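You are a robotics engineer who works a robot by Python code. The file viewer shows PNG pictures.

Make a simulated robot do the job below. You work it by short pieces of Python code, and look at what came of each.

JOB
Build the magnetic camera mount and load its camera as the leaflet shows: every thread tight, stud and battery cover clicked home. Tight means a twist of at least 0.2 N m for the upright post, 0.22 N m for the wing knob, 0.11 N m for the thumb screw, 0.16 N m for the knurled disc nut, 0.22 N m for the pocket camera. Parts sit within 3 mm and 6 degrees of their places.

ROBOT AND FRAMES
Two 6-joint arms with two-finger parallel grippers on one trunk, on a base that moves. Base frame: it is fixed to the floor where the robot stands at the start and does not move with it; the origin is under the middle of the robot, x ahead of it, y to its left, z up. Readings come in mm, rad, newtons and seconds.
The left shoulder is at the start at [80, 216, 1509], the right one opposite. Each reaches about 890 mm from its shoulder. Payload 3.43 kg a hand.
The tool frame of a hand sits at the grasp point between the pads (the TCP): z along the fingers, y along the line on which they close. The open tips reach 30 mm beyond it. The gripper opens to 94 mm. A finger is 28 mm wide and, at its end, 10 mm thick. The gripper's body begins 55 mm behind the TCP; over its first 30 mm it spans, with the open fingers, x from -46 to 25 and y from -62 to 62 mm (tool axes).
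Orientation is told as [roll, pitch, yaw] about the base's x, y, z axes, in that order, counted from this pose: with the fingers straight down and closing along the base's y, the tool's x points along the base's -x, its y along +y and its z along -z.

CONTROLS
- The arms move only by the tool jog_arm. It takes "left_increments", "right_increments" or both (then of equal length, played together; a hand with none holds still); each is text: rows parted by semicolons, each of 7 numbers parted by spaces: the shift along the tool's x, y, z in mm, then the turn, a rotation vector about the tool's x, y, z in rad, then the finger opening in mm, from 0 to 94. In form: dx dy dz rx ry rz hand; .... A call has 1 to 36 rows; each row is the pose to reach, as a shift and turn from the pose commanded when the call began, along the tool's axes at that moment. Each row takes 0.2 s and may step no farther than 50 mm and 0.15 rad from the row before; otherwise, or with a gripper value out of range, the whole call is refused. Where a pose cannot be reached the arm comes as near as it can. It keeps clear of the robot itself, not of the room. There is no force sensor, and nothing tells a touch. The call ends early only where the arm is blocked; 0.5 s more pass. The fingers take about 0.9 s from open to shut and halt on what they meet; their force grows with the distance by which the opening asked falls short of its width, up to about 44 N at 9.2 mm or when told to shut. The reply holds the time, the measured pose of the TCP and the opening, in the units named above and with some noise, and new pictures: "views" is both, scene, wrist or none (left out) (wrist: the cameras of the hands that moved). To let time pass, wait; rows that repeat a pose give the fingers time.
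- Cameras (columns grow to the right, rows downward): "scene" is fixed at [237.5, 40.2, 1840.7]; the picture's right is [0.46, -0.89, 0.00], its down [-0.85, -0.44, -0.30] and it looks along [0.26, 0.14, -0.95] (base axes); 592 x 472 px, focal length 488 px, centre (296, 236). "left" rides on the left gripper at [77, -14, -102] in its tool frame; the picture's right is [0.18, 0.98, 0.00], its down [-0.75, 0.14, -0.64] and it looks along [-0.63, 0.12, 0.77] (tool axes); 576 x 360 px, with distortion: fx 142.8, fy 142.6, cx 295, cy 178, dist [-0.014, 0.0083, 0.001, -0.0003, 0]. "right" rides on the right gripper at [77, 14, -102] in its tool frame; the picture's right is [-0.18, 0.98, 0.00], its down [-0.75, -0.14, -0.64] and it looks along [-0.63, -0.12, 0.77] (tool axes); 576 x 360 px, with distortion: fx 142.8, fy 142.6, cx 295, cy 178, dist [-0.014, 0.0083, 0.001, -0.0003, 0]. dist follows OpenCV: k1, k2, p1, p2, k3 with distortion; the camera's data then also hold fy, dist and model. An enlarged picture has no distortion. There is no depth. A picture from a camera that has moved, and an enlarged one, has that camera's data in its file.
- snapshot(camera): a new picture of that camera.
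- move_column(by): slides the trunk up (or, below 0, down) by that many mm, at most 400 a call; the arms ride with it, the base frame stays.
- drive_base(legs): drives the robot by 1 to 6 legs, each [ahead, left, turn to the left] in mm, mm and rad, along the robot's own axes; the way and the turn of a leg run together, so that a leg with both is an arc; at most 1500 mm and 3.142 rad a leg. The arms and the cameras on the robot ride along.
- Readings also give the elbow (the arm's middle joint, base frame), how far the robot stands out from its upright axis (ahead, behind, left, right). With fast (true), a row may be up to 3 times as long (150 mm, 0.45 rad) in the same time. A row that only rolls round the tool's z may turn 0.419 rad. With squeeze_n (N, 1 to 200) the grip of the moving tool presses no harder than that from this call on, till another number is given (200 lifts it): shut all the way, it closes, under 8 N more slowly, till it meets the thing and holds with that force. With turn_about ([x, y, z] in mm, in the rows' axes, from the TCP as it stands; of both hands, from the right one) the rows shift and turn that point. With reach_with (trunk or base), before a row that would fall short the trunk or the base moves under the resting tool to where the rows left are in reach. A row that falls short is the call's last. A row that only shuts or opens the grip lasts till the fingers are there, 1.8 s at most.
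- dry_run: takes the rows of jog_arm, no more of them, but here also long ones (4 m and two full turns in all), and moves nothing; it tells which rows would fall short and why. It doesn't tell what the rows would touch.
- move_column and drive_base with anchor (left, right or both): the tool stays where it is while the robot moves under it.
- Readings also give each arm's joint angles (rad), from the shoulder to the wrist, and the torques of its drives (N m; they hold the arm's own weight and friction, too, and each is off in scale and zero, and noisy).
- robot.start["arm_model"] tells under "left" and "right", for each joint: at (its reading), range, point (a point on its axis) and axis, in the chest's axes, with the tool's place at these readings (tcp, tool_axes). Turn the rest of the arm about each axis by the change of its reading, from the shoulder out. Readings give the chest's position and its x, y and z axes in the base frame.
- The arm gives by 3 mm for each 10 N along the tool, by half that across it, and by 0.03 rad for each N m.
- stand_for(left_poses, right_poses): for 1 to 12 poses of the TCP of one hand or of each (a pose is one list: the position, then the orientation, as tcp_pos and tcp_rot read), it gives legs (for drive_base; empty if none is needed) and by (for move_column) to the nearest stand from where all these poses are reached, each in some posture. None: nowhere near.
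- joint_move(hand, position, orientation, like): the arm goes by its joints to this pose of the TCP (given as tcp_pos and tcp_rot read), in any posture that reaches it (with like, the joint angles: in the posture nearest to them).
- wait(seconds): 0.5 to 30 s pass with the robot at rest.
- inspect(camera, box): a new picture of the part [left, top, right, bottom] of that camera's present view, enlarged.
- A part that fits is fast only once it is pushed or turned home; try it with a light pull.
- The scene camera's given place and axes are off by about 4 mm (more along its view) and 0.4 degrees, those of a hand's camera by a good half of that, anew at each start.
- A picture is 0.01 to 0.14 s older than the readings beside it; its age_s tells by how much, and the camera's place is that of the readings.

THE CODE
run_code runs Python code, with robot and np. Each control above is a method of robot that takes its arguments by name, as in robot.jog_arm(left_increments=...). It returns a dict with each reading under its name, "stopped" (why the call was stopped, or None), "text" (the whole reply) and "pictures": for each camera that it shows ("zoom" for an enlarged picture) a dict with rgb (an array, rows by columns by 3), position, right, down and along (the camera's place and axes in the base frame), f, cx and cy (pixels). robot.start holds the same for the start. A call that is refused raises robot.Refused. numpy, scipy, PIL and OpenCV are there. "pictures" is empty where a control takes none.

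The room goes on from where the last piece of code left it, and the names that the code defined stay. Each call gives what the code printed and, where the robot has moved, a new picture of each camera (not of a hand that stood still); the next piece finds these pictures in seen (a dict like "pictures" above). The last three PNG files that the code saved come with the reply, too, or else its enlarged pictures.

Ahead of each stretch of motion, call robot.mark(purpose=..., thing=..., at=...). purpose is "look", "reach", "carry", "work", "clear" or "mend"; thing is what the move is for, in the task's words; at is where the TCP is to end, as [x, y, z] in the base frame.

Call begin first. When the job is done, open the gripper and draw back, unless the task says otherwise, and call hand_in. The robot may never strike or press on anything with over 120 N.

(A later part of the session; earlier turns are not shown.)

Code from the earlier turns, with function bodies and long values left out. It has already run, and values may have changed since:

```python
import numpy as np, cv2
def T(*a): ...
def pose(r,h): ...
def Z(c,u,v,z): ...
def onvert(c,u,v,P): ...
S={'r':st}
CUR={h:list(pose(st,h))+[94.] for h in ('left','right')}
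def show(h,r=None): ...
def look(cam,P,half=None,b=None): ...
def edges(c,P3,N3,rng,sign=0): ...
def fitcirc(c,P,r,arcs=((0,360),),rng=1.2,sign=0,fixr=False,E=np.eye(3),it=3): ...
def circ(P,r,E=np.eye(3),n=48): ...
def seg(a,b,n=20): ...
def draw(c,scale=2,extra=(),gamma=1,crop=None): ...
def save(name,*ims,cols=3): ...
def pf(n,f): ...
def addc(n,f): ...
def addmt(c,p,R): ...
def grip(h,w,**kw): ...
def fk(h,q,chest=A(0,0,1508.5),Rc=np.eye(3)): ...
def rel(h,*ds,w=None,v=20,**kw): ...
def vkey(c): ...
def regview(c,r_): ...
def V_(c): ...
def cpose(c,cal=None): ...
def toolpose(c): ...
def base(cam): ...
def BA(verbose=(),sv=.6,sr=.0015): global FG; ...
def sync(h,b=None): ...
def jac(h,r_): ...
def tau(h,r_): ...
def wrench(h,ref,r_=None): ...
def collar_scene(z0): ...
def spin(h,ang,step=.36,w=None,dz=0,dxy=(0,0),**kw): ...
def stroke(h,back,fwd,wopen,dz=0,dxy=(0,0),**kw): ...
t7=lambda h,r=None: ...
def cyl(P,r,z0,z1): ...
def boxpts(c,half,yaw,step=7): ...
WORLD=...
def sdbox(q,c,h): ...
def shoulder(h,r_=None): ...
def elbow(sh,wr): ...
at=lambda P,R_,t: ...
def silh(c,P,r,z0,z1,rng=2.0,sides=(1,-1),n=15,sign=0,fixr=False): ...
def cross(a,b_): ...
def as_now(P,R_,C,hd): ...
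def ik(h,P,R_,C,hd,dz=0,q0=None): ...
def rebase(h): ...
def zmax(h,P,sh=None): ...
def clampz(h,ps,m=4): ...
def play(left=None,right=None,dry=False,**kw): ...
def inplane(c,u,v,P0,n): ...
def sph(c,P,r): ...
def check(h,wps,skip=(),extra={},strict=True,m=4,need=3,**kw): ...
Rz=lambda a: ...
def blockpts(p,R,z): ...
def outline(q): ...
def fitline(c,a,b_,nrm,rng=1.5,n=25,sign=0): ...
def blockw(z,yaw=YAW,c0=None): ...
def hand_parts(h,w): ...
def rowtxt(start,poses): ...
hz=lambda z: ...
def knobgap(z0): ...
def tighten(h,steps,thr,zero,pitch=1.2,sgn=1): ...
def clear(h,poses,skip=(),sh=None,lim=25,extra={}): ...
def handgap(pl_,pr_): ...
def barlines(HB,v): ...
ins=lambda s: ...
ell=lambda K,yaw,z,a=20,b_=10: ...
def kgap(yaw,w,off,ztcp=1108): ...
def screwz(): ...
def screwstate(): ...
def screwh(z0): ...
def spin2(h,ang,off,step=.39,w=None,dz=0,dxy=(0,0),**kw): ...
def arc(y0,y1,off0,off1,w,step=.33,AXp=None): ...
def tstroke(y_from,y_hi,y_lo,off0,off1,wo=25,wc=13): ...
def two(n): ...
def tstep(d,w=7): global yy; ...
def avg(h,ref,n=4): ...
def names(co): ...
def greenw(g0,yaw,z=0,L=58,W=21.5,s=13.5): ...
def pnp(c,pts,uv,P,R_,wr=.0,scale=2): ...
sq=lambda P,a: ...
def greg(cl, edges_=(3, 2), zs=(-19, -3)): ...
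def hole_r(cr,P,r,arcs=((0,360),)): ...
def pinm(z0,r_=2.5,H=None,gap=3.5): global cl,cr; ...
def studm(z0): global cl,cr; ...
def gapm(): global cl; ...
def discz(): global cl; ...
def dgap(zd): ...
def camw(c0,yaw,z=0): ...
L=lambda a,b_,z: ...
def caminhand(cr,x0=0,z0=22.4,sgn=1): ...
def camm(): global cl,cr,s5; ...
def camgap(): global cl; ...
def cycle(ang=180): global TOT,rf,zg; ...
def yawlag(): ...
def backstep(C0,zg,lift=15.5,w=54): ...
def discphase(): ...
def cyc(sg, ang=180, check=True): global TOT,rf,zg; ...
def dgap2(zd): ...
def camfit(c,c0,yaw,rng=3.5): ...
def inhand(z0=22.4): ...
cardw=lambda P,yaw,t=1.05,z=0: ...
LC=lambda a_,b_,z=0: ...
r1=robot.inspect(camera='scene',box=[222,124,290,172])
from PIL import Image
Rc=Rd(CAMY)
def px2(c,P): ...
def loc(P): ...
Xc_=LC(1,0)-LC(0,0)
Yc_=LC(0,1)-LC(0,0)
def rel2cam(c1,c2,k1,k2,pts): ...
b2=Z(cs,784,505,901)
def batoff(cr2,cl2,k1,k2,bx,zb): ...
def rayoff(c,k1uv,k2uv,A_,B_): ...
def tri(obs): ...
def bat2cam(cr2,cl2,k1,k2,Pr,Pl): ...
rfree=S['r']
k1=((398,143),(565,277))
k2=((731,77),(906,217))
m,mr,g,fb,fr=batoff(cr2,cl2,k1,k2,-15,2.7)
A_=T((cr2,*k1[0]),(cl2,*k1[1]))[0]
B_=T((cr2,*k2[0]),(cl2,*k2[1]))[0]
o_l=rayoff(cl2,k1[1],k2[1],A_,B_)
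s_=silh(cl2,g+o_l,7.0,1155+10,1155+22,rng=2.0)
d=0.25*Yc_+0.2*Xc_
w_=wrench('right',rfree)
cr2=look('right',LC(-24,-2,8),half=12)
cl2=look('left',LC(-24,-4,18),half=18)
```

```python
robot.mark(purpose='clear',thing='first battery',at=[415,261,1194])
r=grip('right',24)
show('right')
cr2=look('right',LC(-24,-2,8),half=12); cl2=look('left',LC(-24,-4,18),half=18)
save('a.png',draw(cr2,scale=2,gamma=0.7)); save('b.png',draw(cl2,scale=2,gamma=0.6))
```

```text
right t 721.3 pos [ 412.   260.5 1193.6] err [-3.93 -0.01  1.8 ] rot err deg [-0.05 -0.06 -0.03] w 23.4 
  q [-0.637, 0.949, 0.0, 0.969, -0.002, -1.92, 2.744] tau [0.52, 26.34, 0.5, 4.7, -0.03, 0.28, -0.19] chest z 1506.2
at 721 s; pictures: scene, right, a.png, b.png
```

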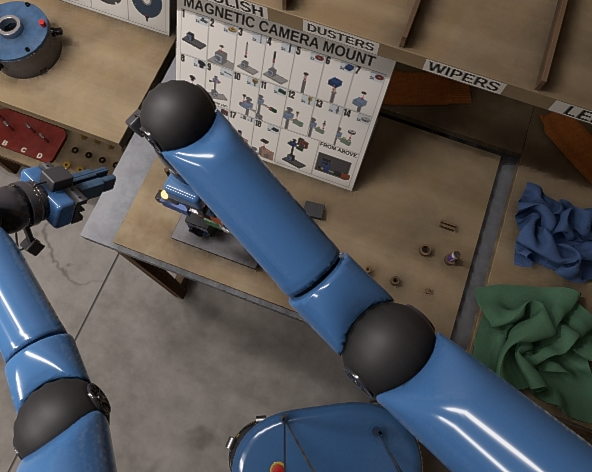

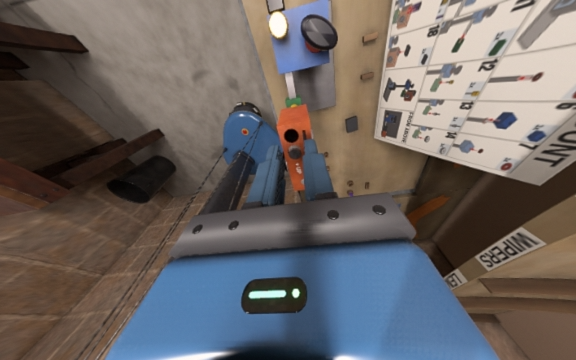

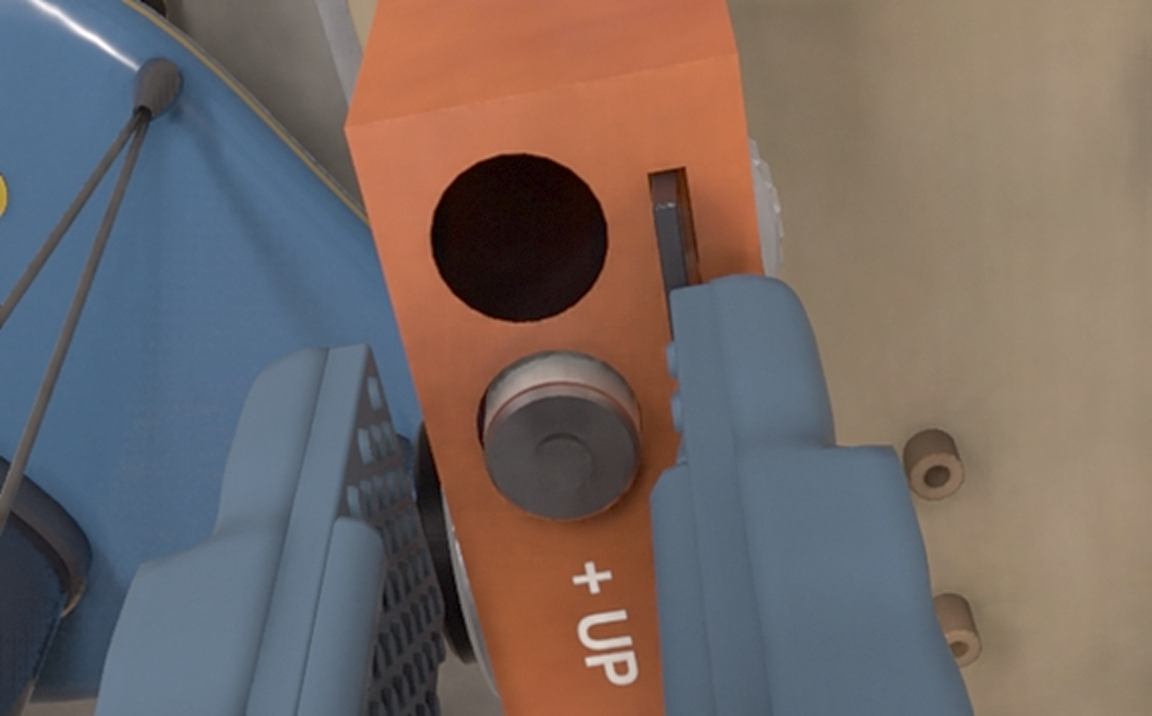

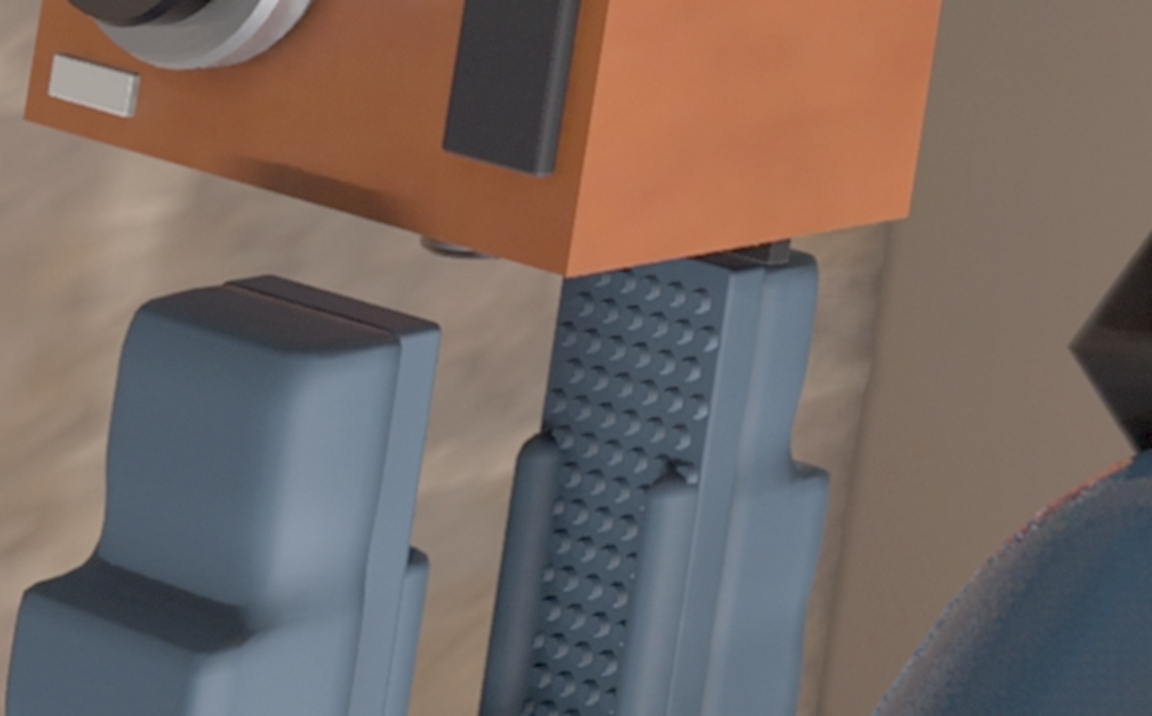

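```python
WORLD['bat1on']=cyl(LC(-15,-4,0),7,1155,1161)
p0=CUR['right'][0].copy()
g2=np.array([616.0,-135.4,919.])
wps=[(p0+[0,0,16],Rc,24,8),(p0+[55,-35,16],Rc,24,30),(np.array([560,50,1080]),Rc,24,80),(g2+[0,0,62],Rc,24,22),(g2+[0,0,20],Rc,24,2)]
rows=check('right',wps,skip=(),strict=False)
for p,R_,w in rows: print(np.round(p,1), end=' ')
robot.mark(purpose='reach',thing='second battery',at=[612.5,-135,920])
rows2=[(p0+[0,0,9],Rc,24)]+list(rows)+[(g2+[0,0,9],Rc,24),(g2,Rc,23)]
r=play(right=rows2)
show('right'); rfree=S['r']
cr=look('right',b2,half=25)
f=fitcirc(cr,b2+[1.2,1.2,0],7.04,rng=2.5); tp=toolpose(cr)
print(f['P'],f['r'],f['mad'],'tool',tp[1].T@(f['P']-tp[0]))
save('a.png',draw(cr,scale=2,gamma=0.8))
```

```text
clearance (73 rows): {('camon', 'finger'): (10.6, 0), ('cardon', 'finger'): (5.5, 0), ('bat1on', 'finger'): (6.2, 0), ('bat2', 'finger'): (6.0, 72)}
every row is in reach
[ 424.3  255.2 1207.8] [ 458.7  232.1 1206.5] [ 482.5  202.6 1186.4] [ 498.3  171.6 1160.8] [ 514.1  140.5 1140.8] [ 529.8  109.4 1123.3] [ 545.    77.7 1101.1] [ 558.8   44.8 1079.9] [ 571.3   10.8 1059.6] [ 582.4  -24.3 1040.3] [ 593.1  -59.7 1021.4] [ 603.8  -95.1 1002.5] [ 614.  -128.8  981.1] [ 616.  -135.4  951.5] [ 616.  -135.4  939. ] right t 725.4 pos [ 611.9 -136.3  920.3] err [-4.1 -0.9  1.3] rot err deg [-0.05 -0.06 -0.03] w 23.4 
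  q [0.148, 0.257, 0.0, 1.304, -0.002, -1.562, 1.958] tau [1.39, 15.61, -0.11, 4.78, 0.02, 0.41, -0.22] chest z 1506.2
[ 612.12 -135.54  901.  ] 6.96 0.064 tool [ 0.81  0.09 19.09]
at 725 s; pictures: scene, right, a.png
```

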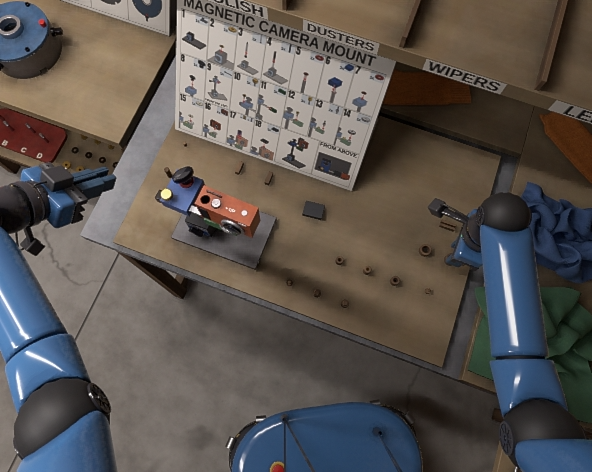

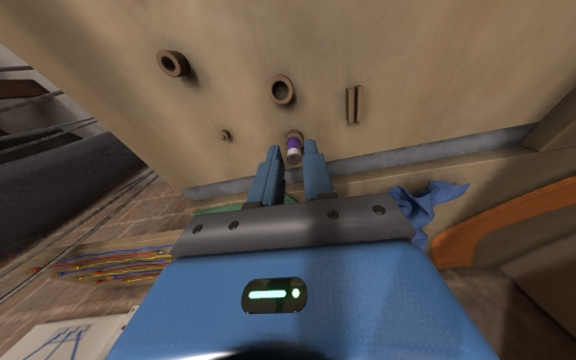

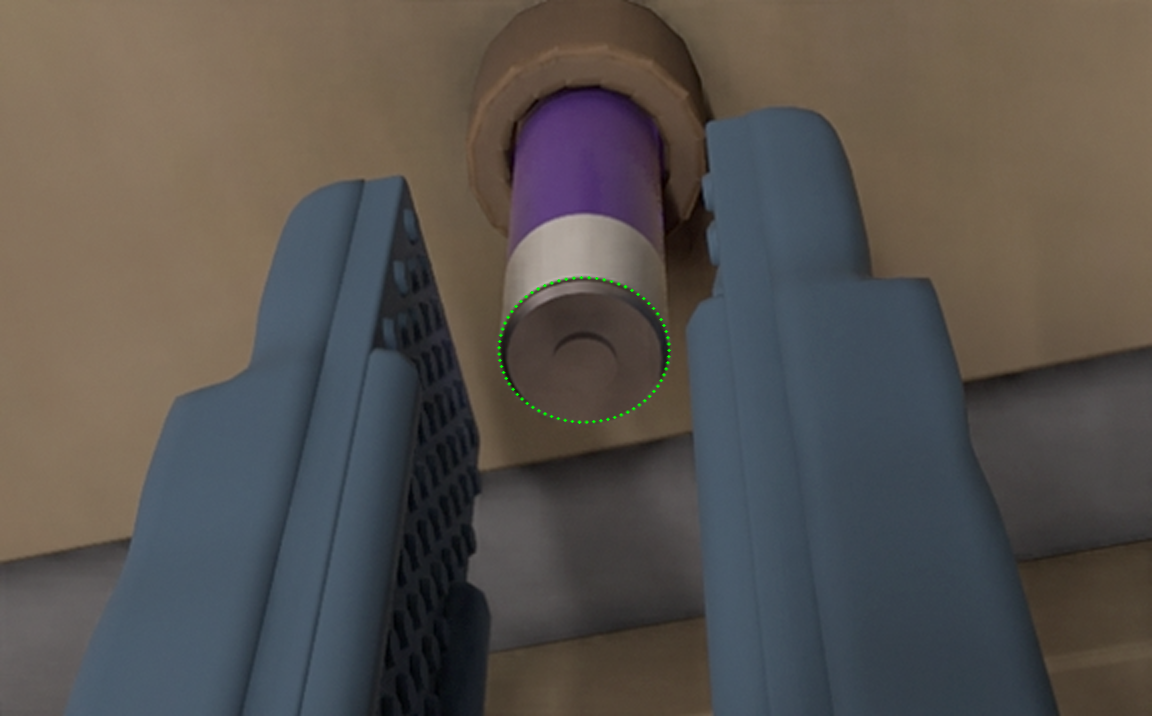

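```python
r=grip('right',6)
show('right'); print(wrench('right',rfree))
WORLD.pop('bat2',None)
p0=CUR['right'][0].copy()
hov=np.array([414.6,277.6,1226.])
wps=[(p0+[0,0,42],Rc,6,4),(p0+[0,0,72],Rc,6,30),(np.array([565,150,1125]),Rc,6,80),(np.array([488,268,1243]),Rc,6,30),(hov+[12,1,14],Rc,6,8),(hov,Rc,6)]
rows=check('right',wps,skip=(),strict=True)
for p,R_,w in rows[-6:]: print(np.round(p,1), round(zmax('right',p)), 'bottom local',np.round(loc(p+[-1.5,0.5,2-68.4]),1))
if 11<S['r']['right_opening' if 'right_opening' in S['r'] else [k for k in S['r'] if 'right' in k and ('open' in k or 'grip' in k or 'hand' in k)][0]]<14 if False else True:
    pass
```

```text
right t 726.3 pos [ 612.2 -134.9  921.5] err [-3.8  0.5  2.5] rot err deg [-0.05 -0.12 -0.49] w 12.5 
  q [0.148, 0.257, 0.0, 1.307, -0.003, -1.562, 1.967] tau [0.63, 14.24, 0.4, 4.65, -0.02, 0.19, -0.14] chest z 1506.2
[-3.85  0.12  0.51 -0.16 -0.61 -0.08]
clearance (82 rows): {}
every row is in reach
[ 526.7  208.7 1183.7] 1233 bottom local [ 43.4 102.8 -37.4]
[ 509.4  235.1 1210.1] 1265 bottom local [ 15.7  87.5 -11. ]
[ 489.3  260.8 1234.9] 1308 bottom local [-11.4  69.3  13.8]
[ 451.9  274.2 1241.2] 1299 bottom local [-27.5  33.1  20.1]
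[ 422.7  278.2 1235.3] 1280 bottom local [-33.7   4.2  14.2]
[ 414.6  277.6 1226. ] 1271 bottom local [-33.6  -3.9   4.9]
at 726 s; pictures: scene, right
```

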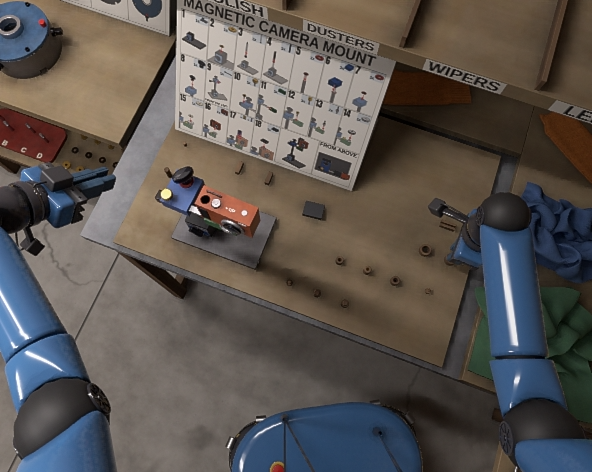

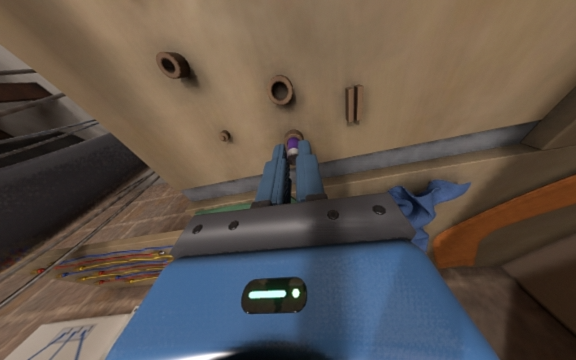

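```python
robot.mark(purpose='carry',thing='second battery',at=[413,277.6,1194])
rows2=[(p0+[0,0,7],Rc,6),(p0+[0,0,20],Rc,6),(p0+[0,0,40],Rc,6)]+list(rows[1:-1])+[(hov+[1,0,5],Rc,6),(hov,Rc,6)]
r=play(right=rows2)
show('right'); rfree=S['r']
cr2=look('right',LC(-34,-2,8),half=12); cl2=look('left',LC(-30,-4,18),half=18)
save('a.png',draw(cr2,scale=2,gamma=0.7)); save('b.png',draw(cl2,scale=2,gamma=0.6))
```

```text
right t 730.6 pos [ 413.6  278.9 1229. ] err [-1.   1.3  3. ] rot err deg [-0.11 -0.07 -0.49] w 12.6 
  q [-0.648, 1.051, 0.0, 0.874, -0.002, -1.927, 2.761] tau [0.23, 27.34, 0.28, 4.9, 0.05, 0.28, -0.22] chest z 1506.7
at 731 s; pictures: scene, right, a.png, b.png
```

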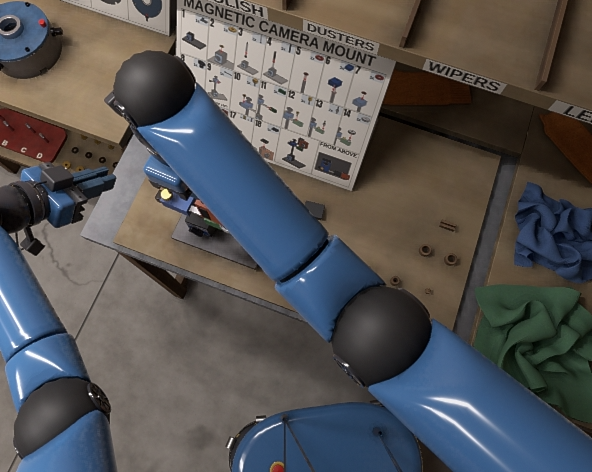

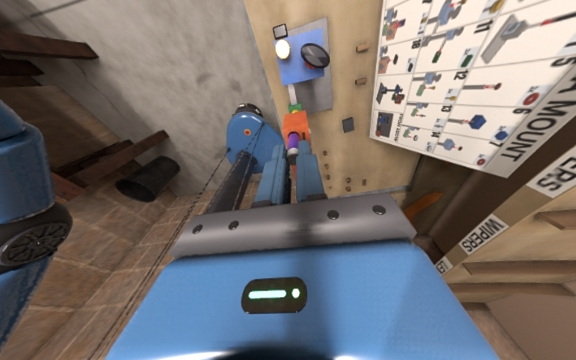

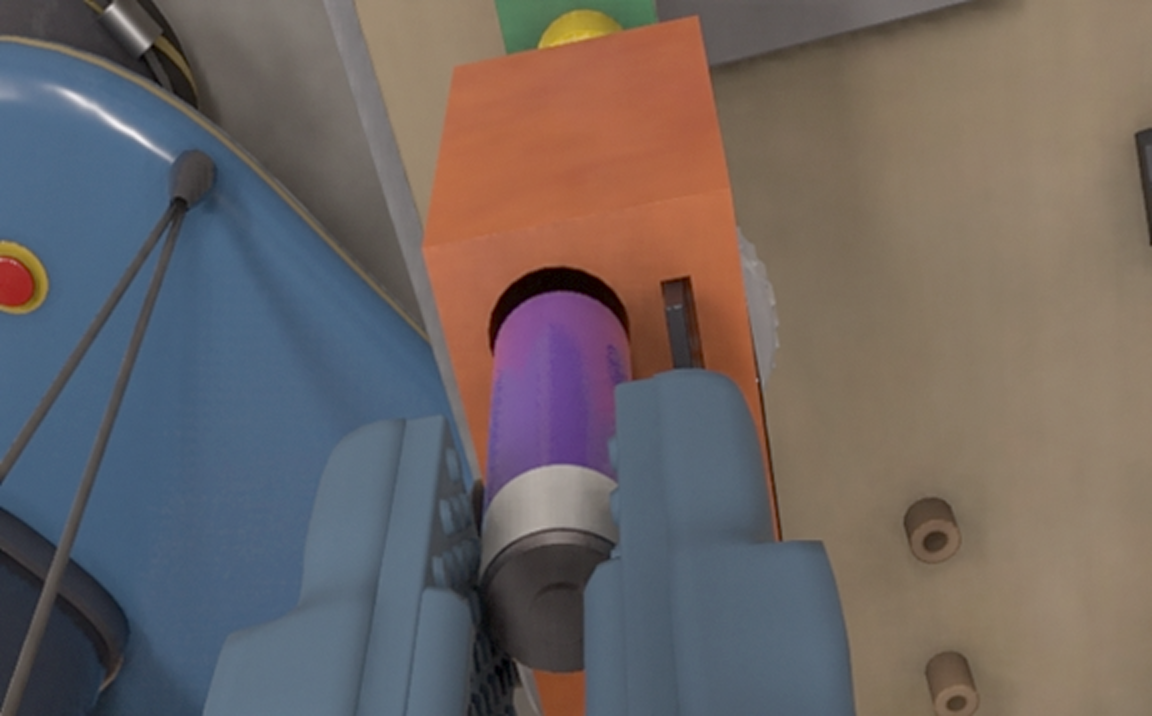

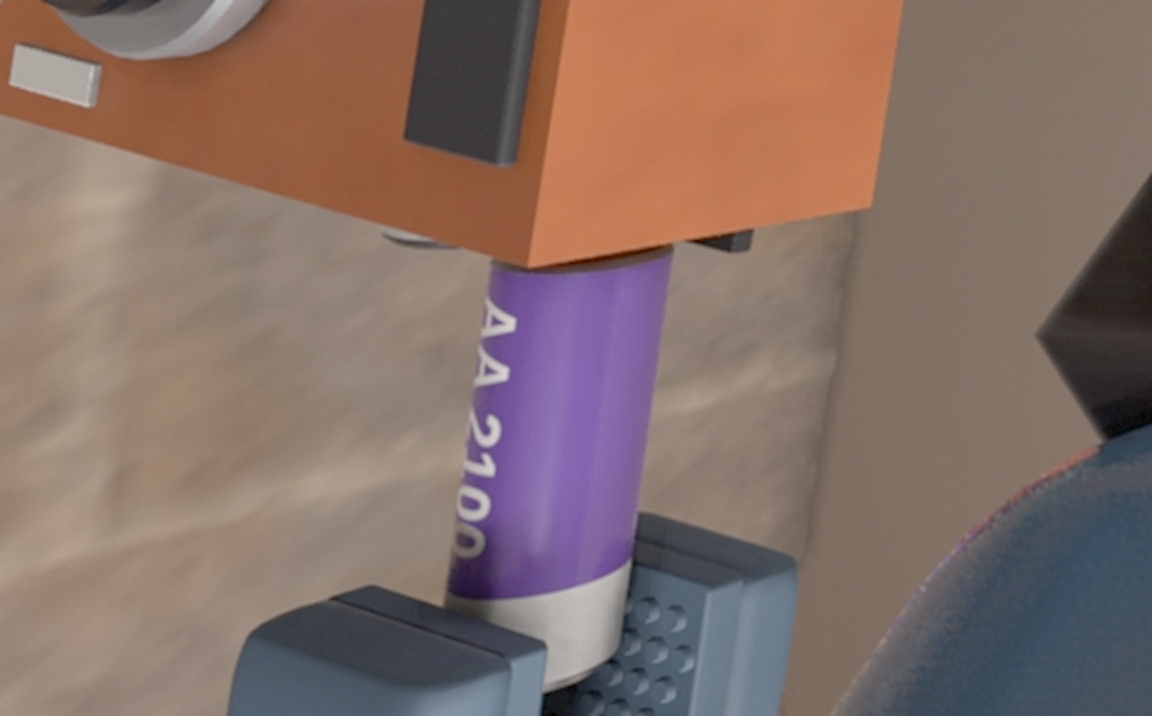

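```python
k1=((422,248),(526,267)); k2=((731,186),(871,206))
m,mr,g,fb,fr=batoff(cr2,cl2,k1,k2,-33.0,5.2)
d=fr['P']-fb['P']; print('right view offset',round(d@Xc_,2),round(d@Yc_,2),round(d[2],2))
A_=T((cr2,*k1[0]),(cl2,*k1[1]))[0]; B_=T((cr2,*k2[0]),(cl2,*k2[1]))[0]; o_l=rayoff(cl2,k1[1],k2[1],A_,B_)
for z0,z1 in ((8,18),(20,32)):
    s_=silh(cl2,g+o_l,7.0,1155+z0,1155+z1,rng=2.0); print(s_['n'],s_['off'],s_['r'])
fl=fitcirc(cl2,g+o_l+[0,0,5.2],7.0,arcs=((60,190),),rng=1.5,fixr=True); print(fl['P'],fl['mad'])
q=bat2cam(cr2,cl2,k1,k2,fr['P'],fl['P'])
save('b.png',draw(cl2,scale=2,gamma=0.6))
```

```text
corners [ 399.54  289.17 1154.94] [ 431.67  291.63 1155.01] [0.46, 0.46] [0.55, 0.55]
bay rel [-32.77  -4.08] 7.55 0.02
right [ 413.18  278.4  1160.17] 0.023
right view offset -0.16 0.34 5.2
[0.82 0.57] 0.05 6.84
[0.82 0.57] 0.36 6.7
[ 413.97  280.1  1160.29] 0.231
bottom centre local [-33.86  -2.59   5.78] [1.23, 1.23]
at 731 s; pictures: b.png
```

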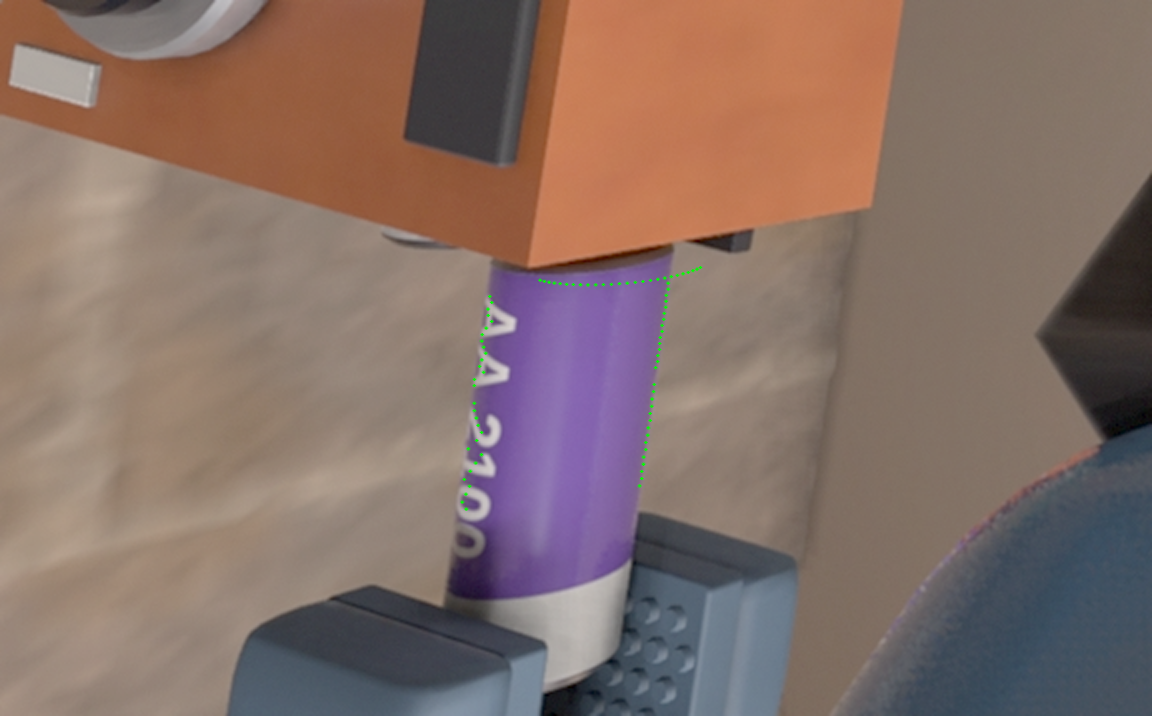

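```python
Cl=cpose(cl2)[0]; gl=g+o_l
v_=(Cl-gl)*[1,1,0]; v_/=np.linalg.norm(v_); n_=np.array([v_[1],-v_[0],0]); print(n_, n_@Xc_, n_@Yc_)
print('z bottom',inplane(cl2,578,273.5,gl+7*v_,v_)[2]-gl[2])
for a_,b_ in (((490,272),(671,262)),((449,590),(634,560))):
    o1=(inplane(cl2,*a_,gl,v_)-gl)@n_; o2=(inplane(cl2,*b_,gl,v_)-gl)@n_; print(o1,o2,(o1+o2)/2)
for zb in (4,4.5,5,5.5):
    f_=fitcirc(cr2,g+[0,0,zb]+(mr-m),7.0,arcs=((30,160),),rng=1.6,fixr=True); d=f_['P']-fb['P']; print(zb,round(d@Xc_,2),round(d@Yc_,2))
```

```text
[0.82 0.57 0.  ] -0.5113371867858776 0.8593801728047177
z bottom 3.9136403211909965
-7.135635647924074 6.787847722651456 -0.17389396263630896
-6.5763278924567246 7.470284625632168 0.4469783665877216
4 0.33 0.23
4.5 0.12 0.28
5 -0.08 0.32
5.5 -0.28 0.37
at 731 s; pictures: none, as the robot has not moved
```

```python
robot.mark(purpose='work',thing='second battery',at=[413,279,1194])
d=-0.35*Yc_-0.3*Xc_
r=rel('right',d+[0,0,-1.5],d+[0,0,-8],v=2)
show('right'); print(wrench('right',rfree))
cr2=look('right',LC(-34,-2,8),half=12); cl2=look('left',LC(-30,-4,18),half=18)
save('a.png',draw(cr2,scale=2,gamma=0.7)); save('b.png',draw(cl2,scale=2,gamma=0.6))
```

```text
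right t 731.8 pos [ 412.1  278.3 1220.7] err [-2.13  0.43  2.7 ] rot err deg [-0.05 -0.12 -0.49] w 12.6 
  q [-0.648, 1.042, 0.0, 0.864, -0.002, -1.909, 2.763] tau [0.37, 26.81, 0.32, 4.96, -0.03, 0.34, -0.12] chest z 1506.7
[-0.36 -1.33 -0.61  0.31 -0.14 -0.1 ]
at 732 s; pictures: scene, right, a.png, b.png
```

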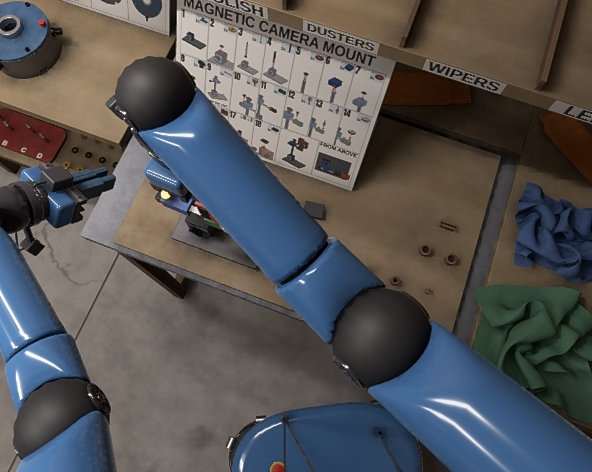

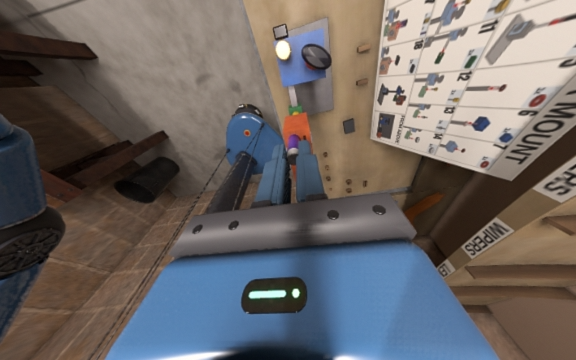

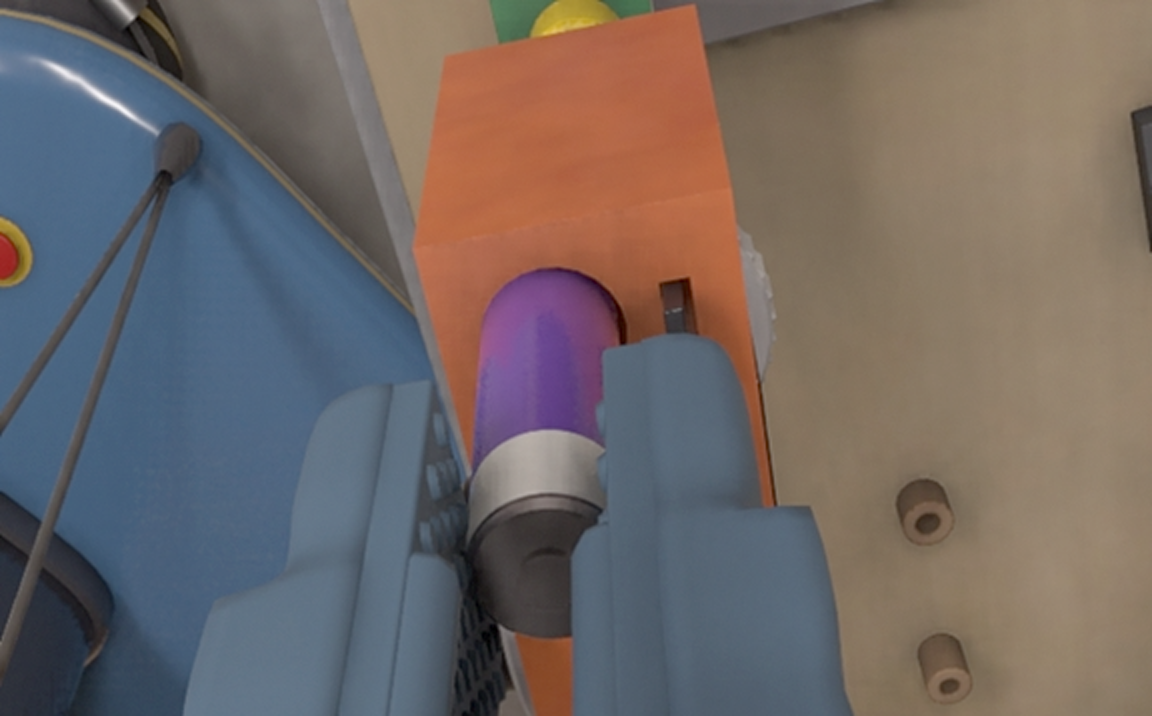

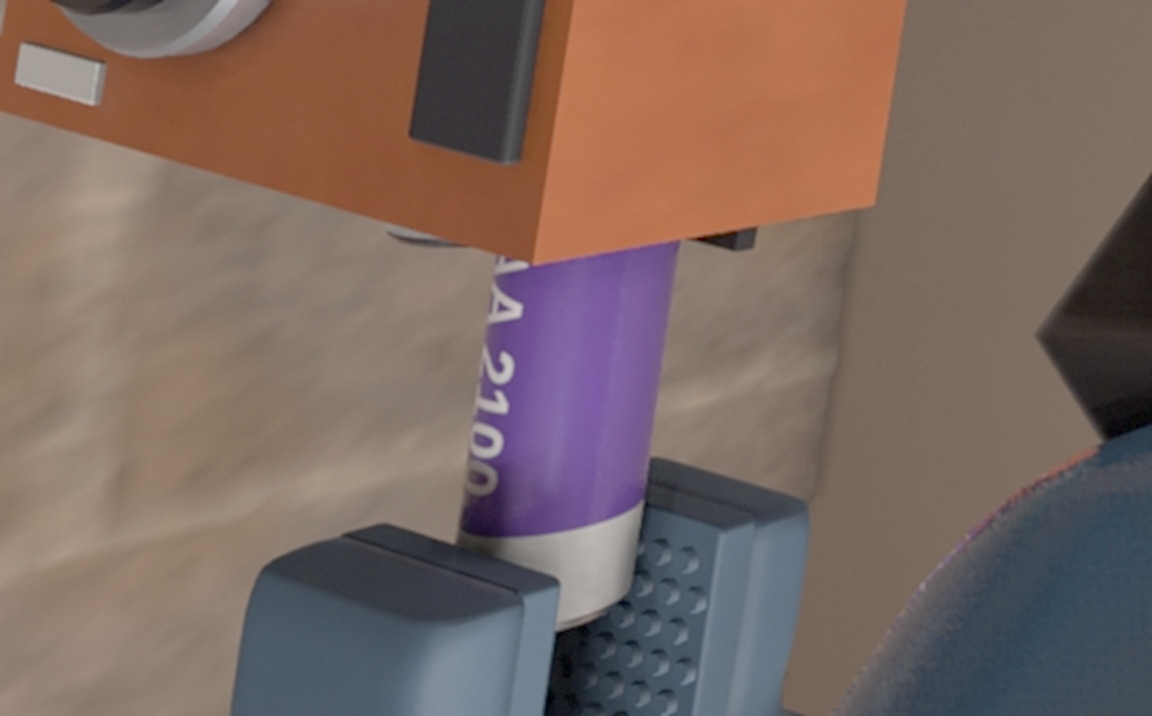

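```python
d=0.3*Yc_+0.15*Xc_
r=rel('right',d+[0,0,-2],d+[0,0,-15],v=5)
show('right'); w_=wrench('right',rfree); print(w_)
if abs(w_[2])<6:
    dz=(1155.2+8.3+30.5)-pose(S['r'],'right')[0][2]; print(dz)
    r=rel('right',[0,0,dz],v=4)
    show('right'); w_=wrench('right',rfree); print(w_)
    if abs(w_[2])<6:
        robot.mark(purpose='clear',thing='second battery',at=[413,279,1194])
        r=grip('right',26); show('right')
cr2=look('right',LC(-28,-2,8),half=12); cl2=look('left',LC(-30,-4,18),half=18)
save('a.png',draw(cr2,scale=2,gamma=0.7)); save('b.png',draw(cl2,scale=2,gamma=0.6))
```

```text
right t 733.3 pos [ 411.9  277.7 1205. ] err [-2.64 -0.05  2.  ] rot err deg [-0.11 -0.12 -0.49] w 12.6 
  q [-0.648, 1.026, 0.0, 0.848, -0.002, -1.876, 2.761] tau [0.87, 27.43, 0.46, 4.59, -0.04, 0.44, -0.17] chest z 1506.7
[ 1.67  2.19 -0.65 -0.32  0.22 -0.05]
-11.0
right t 734.5 pos [ 412.1  278.  1194.3] err [-2.44  0.25  2.3 ] rot err deg [-0.05 -0.12 -0.49] w 12.6 
  q [-0.648, 1.018, 0.0, 0.833, -0.002, -1.85, 2.763] tau [-0.06, 27.07, 0.31, 4.98, -0.07, 0.25, -0.11] chest z 1506.7
[-0.96 -1.01 -0.07  0.15 -0.28 -0.11]
right t 735.3 pos [ 414.   278.2 1192.9] err [-0.54  0.45  0.9 ] rot err deg [-0.11 -0.12 -0.15] w 26.5 
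  q [-0.648, 1.016, 0.0, 0.833, -0.002, -1.85, 2.752] tau [0.09, 27.03, 0.36, 4.54, 0.0, 0.27, -0.11] chest z 1506.7
at 735 s; pictures: scene, right, a.png, b.png
```

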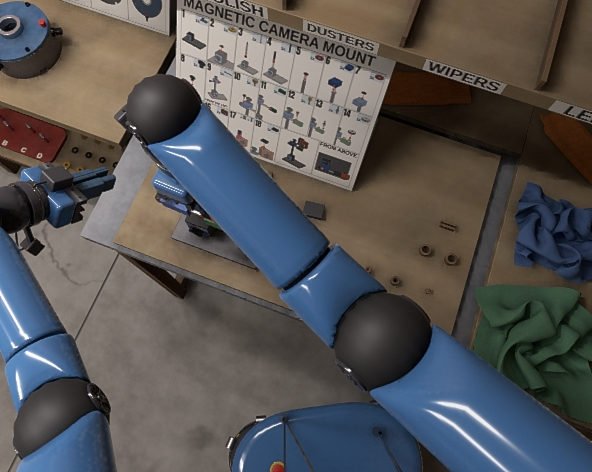

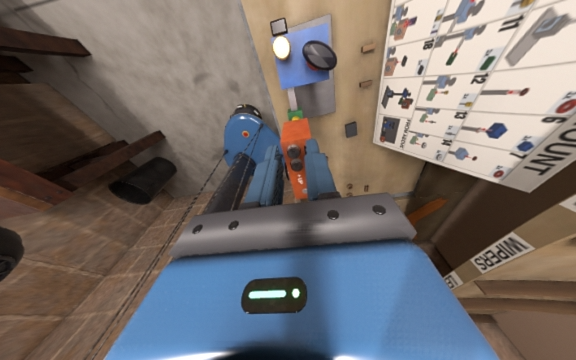

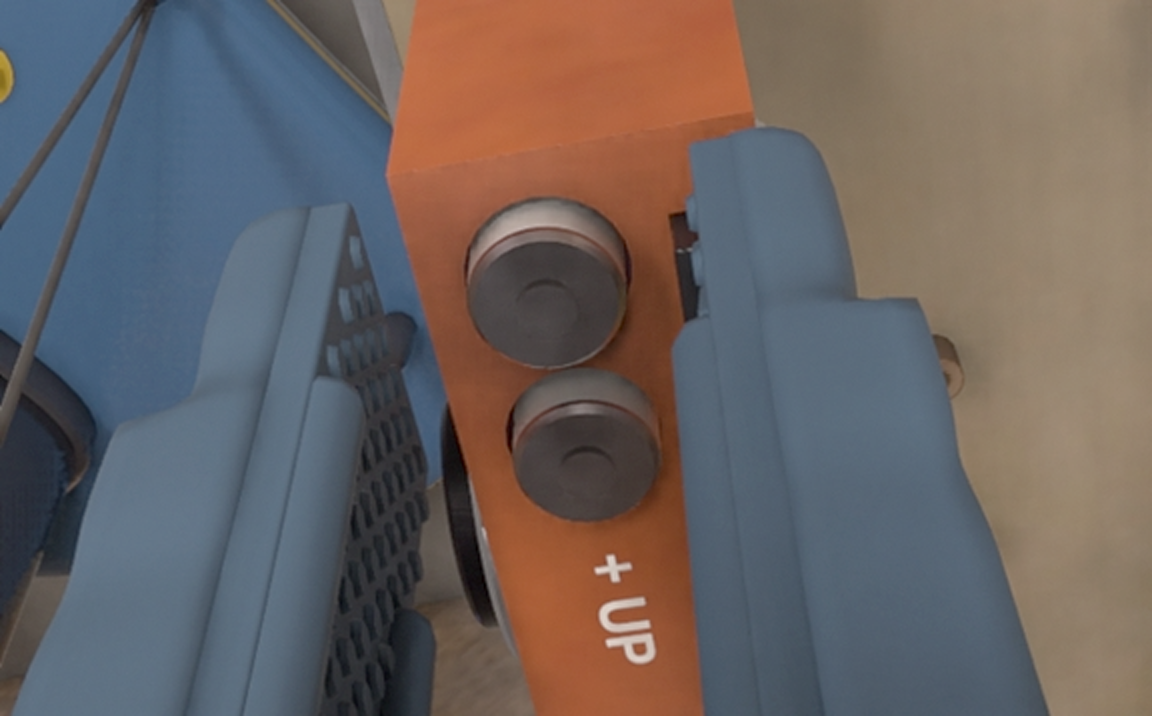

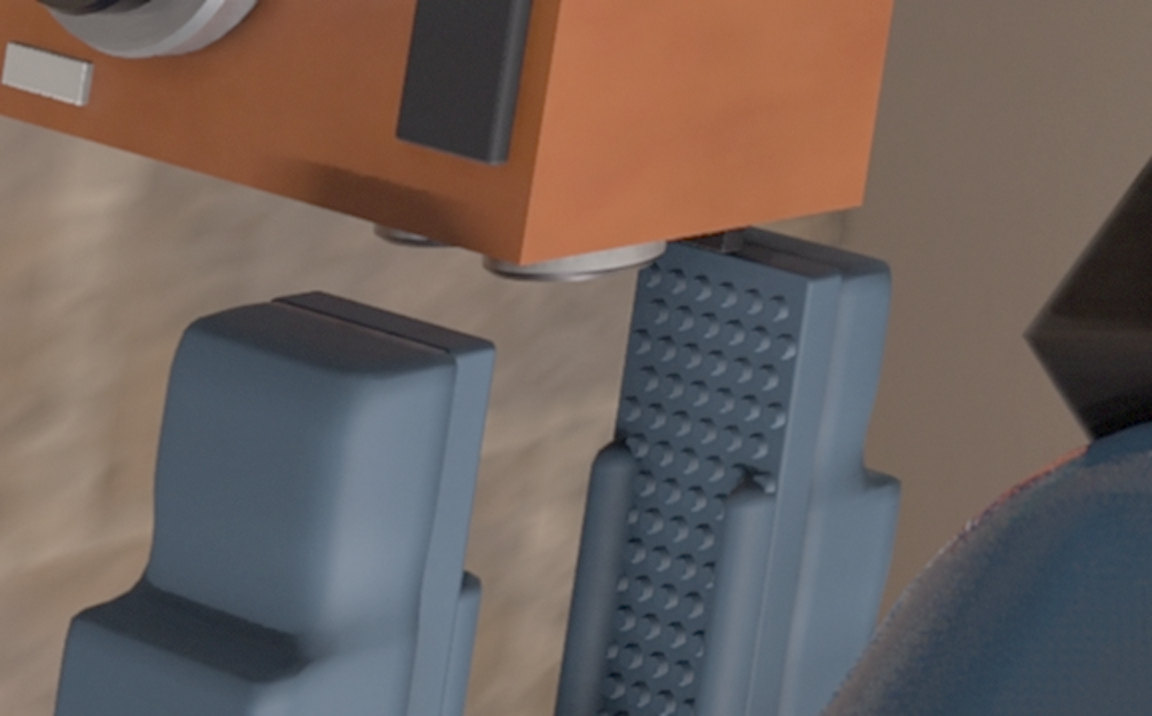

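```python
a=Image.fromarray(r1['pictures']['zoom']['rgb']).crop((300,200,400,310)); a.resize((1000,1100),Image.BICUBIC).save('a.png')
cs=look('scene',[575,165,860],half=40)
save('b.png',draw(cs,scale=2,gamma=0.55))
cr3=look('right',[575,165,860],half=40); save('c.png',draw(cr3,scale=2,gamma=0.55))
print({k:v for k,v in S['r'].items() if k not in('pictures','text')})
```

```text
{'stopped': None, 'time': 735.3, 'left_tcp_pos': [374.5, 490.0, 1068.4], 'left_tcp_rot': [-0.002, -0.876, -0.264], 'left_width': 9.7, 'left_joint angles': [0.496, 0.677, 0.0, 0.864, 0.869, -1.4, -1.464], 'left_joint torques': [-0.5, 17.61, 0.62, 7.0, 0.97, -0.1, -0.02], 'left_elbow': [78.8, 248.1, 1247.6], 'right_tcp_pos': [414.0, 278.2, 1192.9], 'right_tcp_rot': [0.002, -0.002, -1.5], 'right_width': 26.5, 'right_joint angles': [-0.648, 1.016, 0.0, 0.833, -0.002, -1.85, 2.752], 'right_joint torques': [0.09, 27.03, 0.36, 4.54, 0.0, 0.27, -0.11], 'right_elbow': [313.3, -24.1, 1348.2], "right joints allow a turn about the tool's z of": [0.175, -5.76], 'trunk travel left (down, up)': [-840.0, 0.0], 'robot x, y, heading': [24.5, -203.4, 0.609], 'stands out': [716.0, 377.0, 554.0, 381.0], 'chest position': [26.4, -202.3, 1506.7], 'chest axes': [[0.8201, 0.5722, -0.0003], [-0.5722, 0.8201, -0.0001], [0.0002, 0.0003, 1.0]]}
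at 735 s; pictures: a.png, b.png, c.png
```

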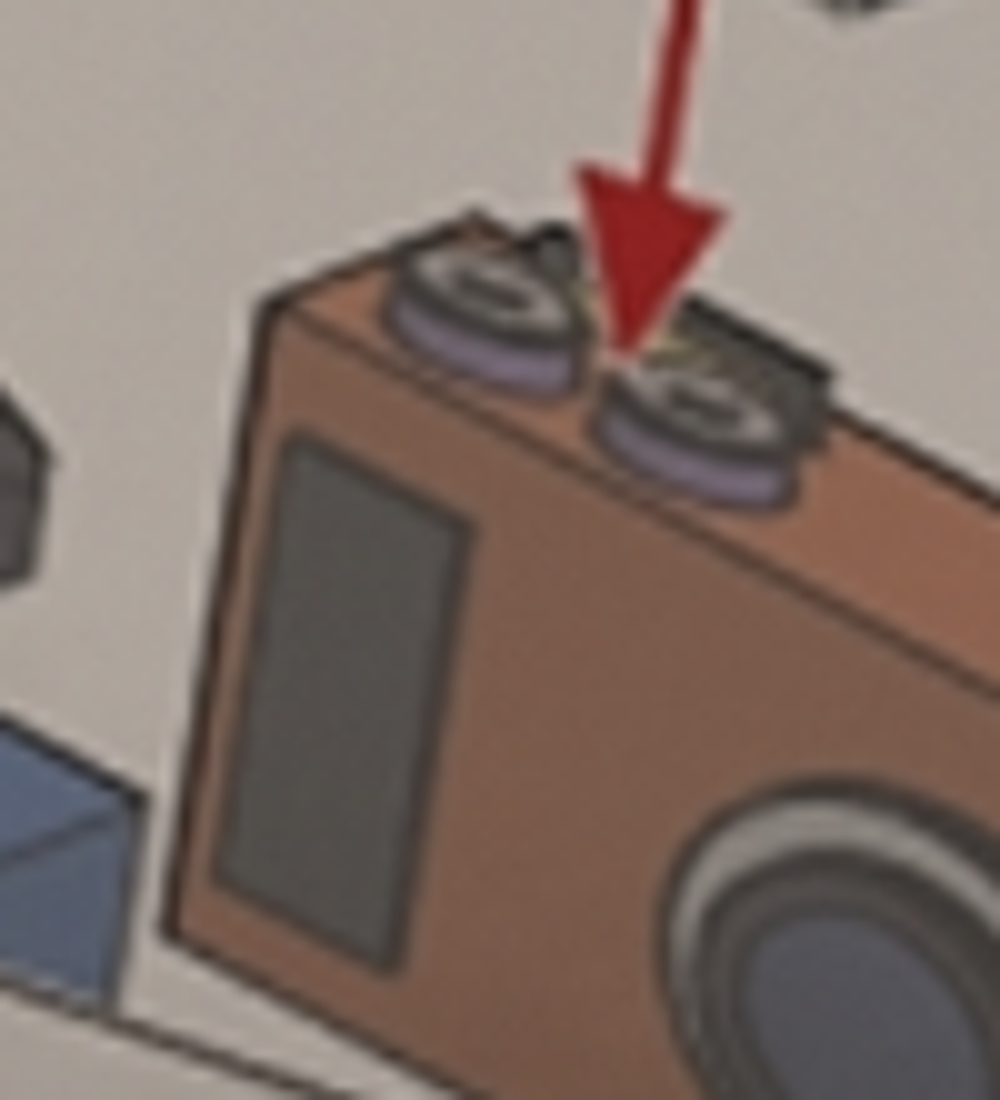

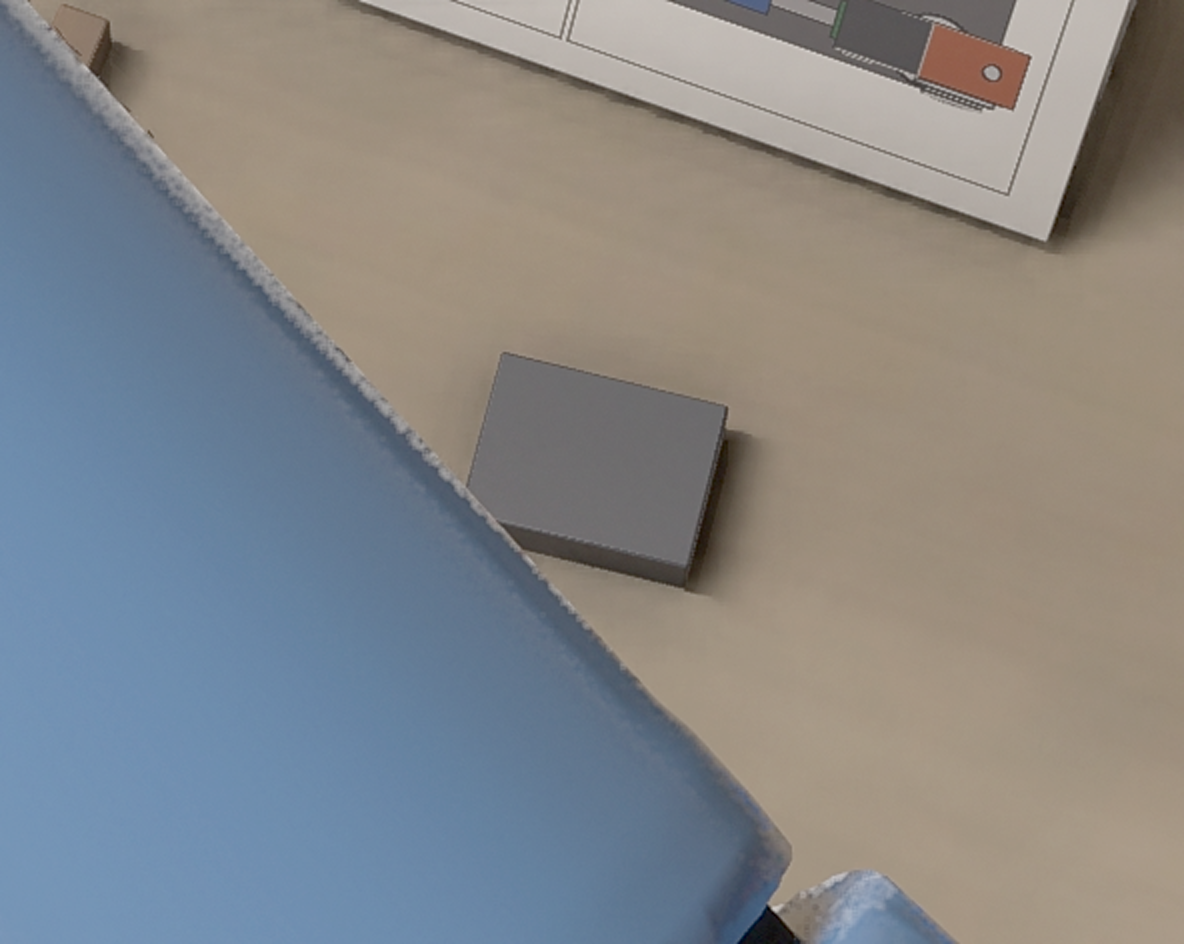

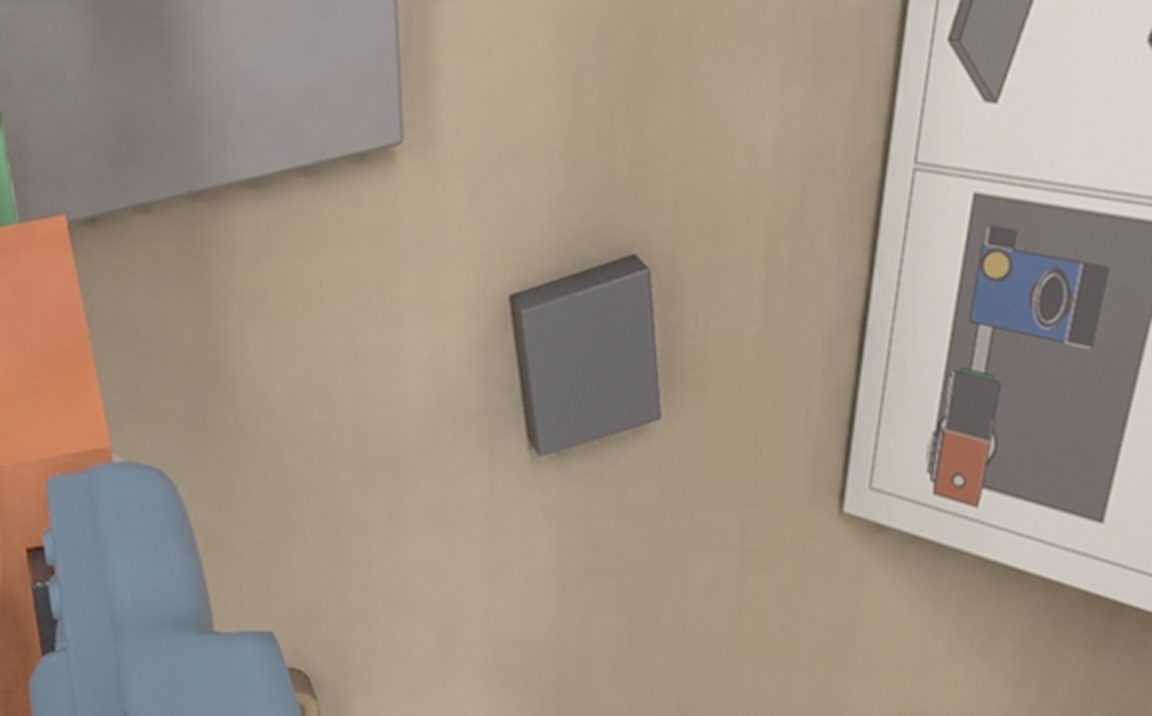

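```python
for a_,b_ in (((502,352),(649,268)),((727,406),(661,419)),((686,566),(540,454))):
    print(T((cs,*a_),(cr3,*b_)))
zt=862.
K=np.array([Z(cr3,*uv,zt) for uv in [(520,309),(649,268),(661,419),(540,454)]]); print(K, K.mean(0))
print([round(np.linalg.norm(K[i]-K[(i+1)%4]),2) for i in range(4)], [round(np.degrees(np.arctan2(*(K[(i+1)%4]-K[i])[1::-1])),1) for i in range(4)])
Ks=np.array([Z(cs,*uv,zt) for uv in [(502,352),(727,406),(686,566)]]); print(Ks,(Ks[0]+Ks[2])/2,[round(np.linalg.norm(Ks[i]-Ks[i+1]),2) for i in range(2)],[round(np.degrees(np.arctan2(*(Ks[i+1]-Ks[i])[1::-1])),1) for i in range(2)])
print('h',onvert(cr3,510,296,K[0]),onvert(cr3,636,255,K[1]),onvert(cs,684,588,Ks[2]))
print(WORLD['leaflet'].min(0),WORLD['leaflet'].max(0))
print(robot.stand_for(right_poses=[[579,165,883,0,0,np.radians(-77)]])['text'][:400])
```

```text
(array([588.2 , 188.93, 862.98]), [1.13, 1.13])
(array([597.53, 148.53, 863.61]), [1.17, 1.17])
(array([567.47, 141.5 , 862.13]), [1.06, 1.06])
[[558.78 181.68 862.  ]
 [589.79 188.46 862.  ]
 [599.44 147.63 862.  ]
 [568.63 141.26 862.  ]] [579.16 164.76 862.  ]
[np.float64(31.74), np.float64(41.96), np.float64(31.46), np.float64(41.6)] [np.float64(12.3), np.float64(-76.7), np.float64(-168.3), np.float64(103.7)]
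[[587.36 188.97 862.  ]
 [596.88 148.59 862.  ]
 [566.39 141.47 862.  ]] [576.87 165.22 862.  ] [np.float64(41.49), np.float64(31.31)] [np.float64(-76.7), np.float64(-166.9)]
h [558.75 181.66 852.67] [589.74 188.41 852.21] [566.48 141.18 850.2 ]
[603.63 112.   855.  ] [ 842.18  538.14 1127.79]
legs: [[150.0, 0.0, 0.0]]
by: -200.0
at 735 s; pictures: scene
```

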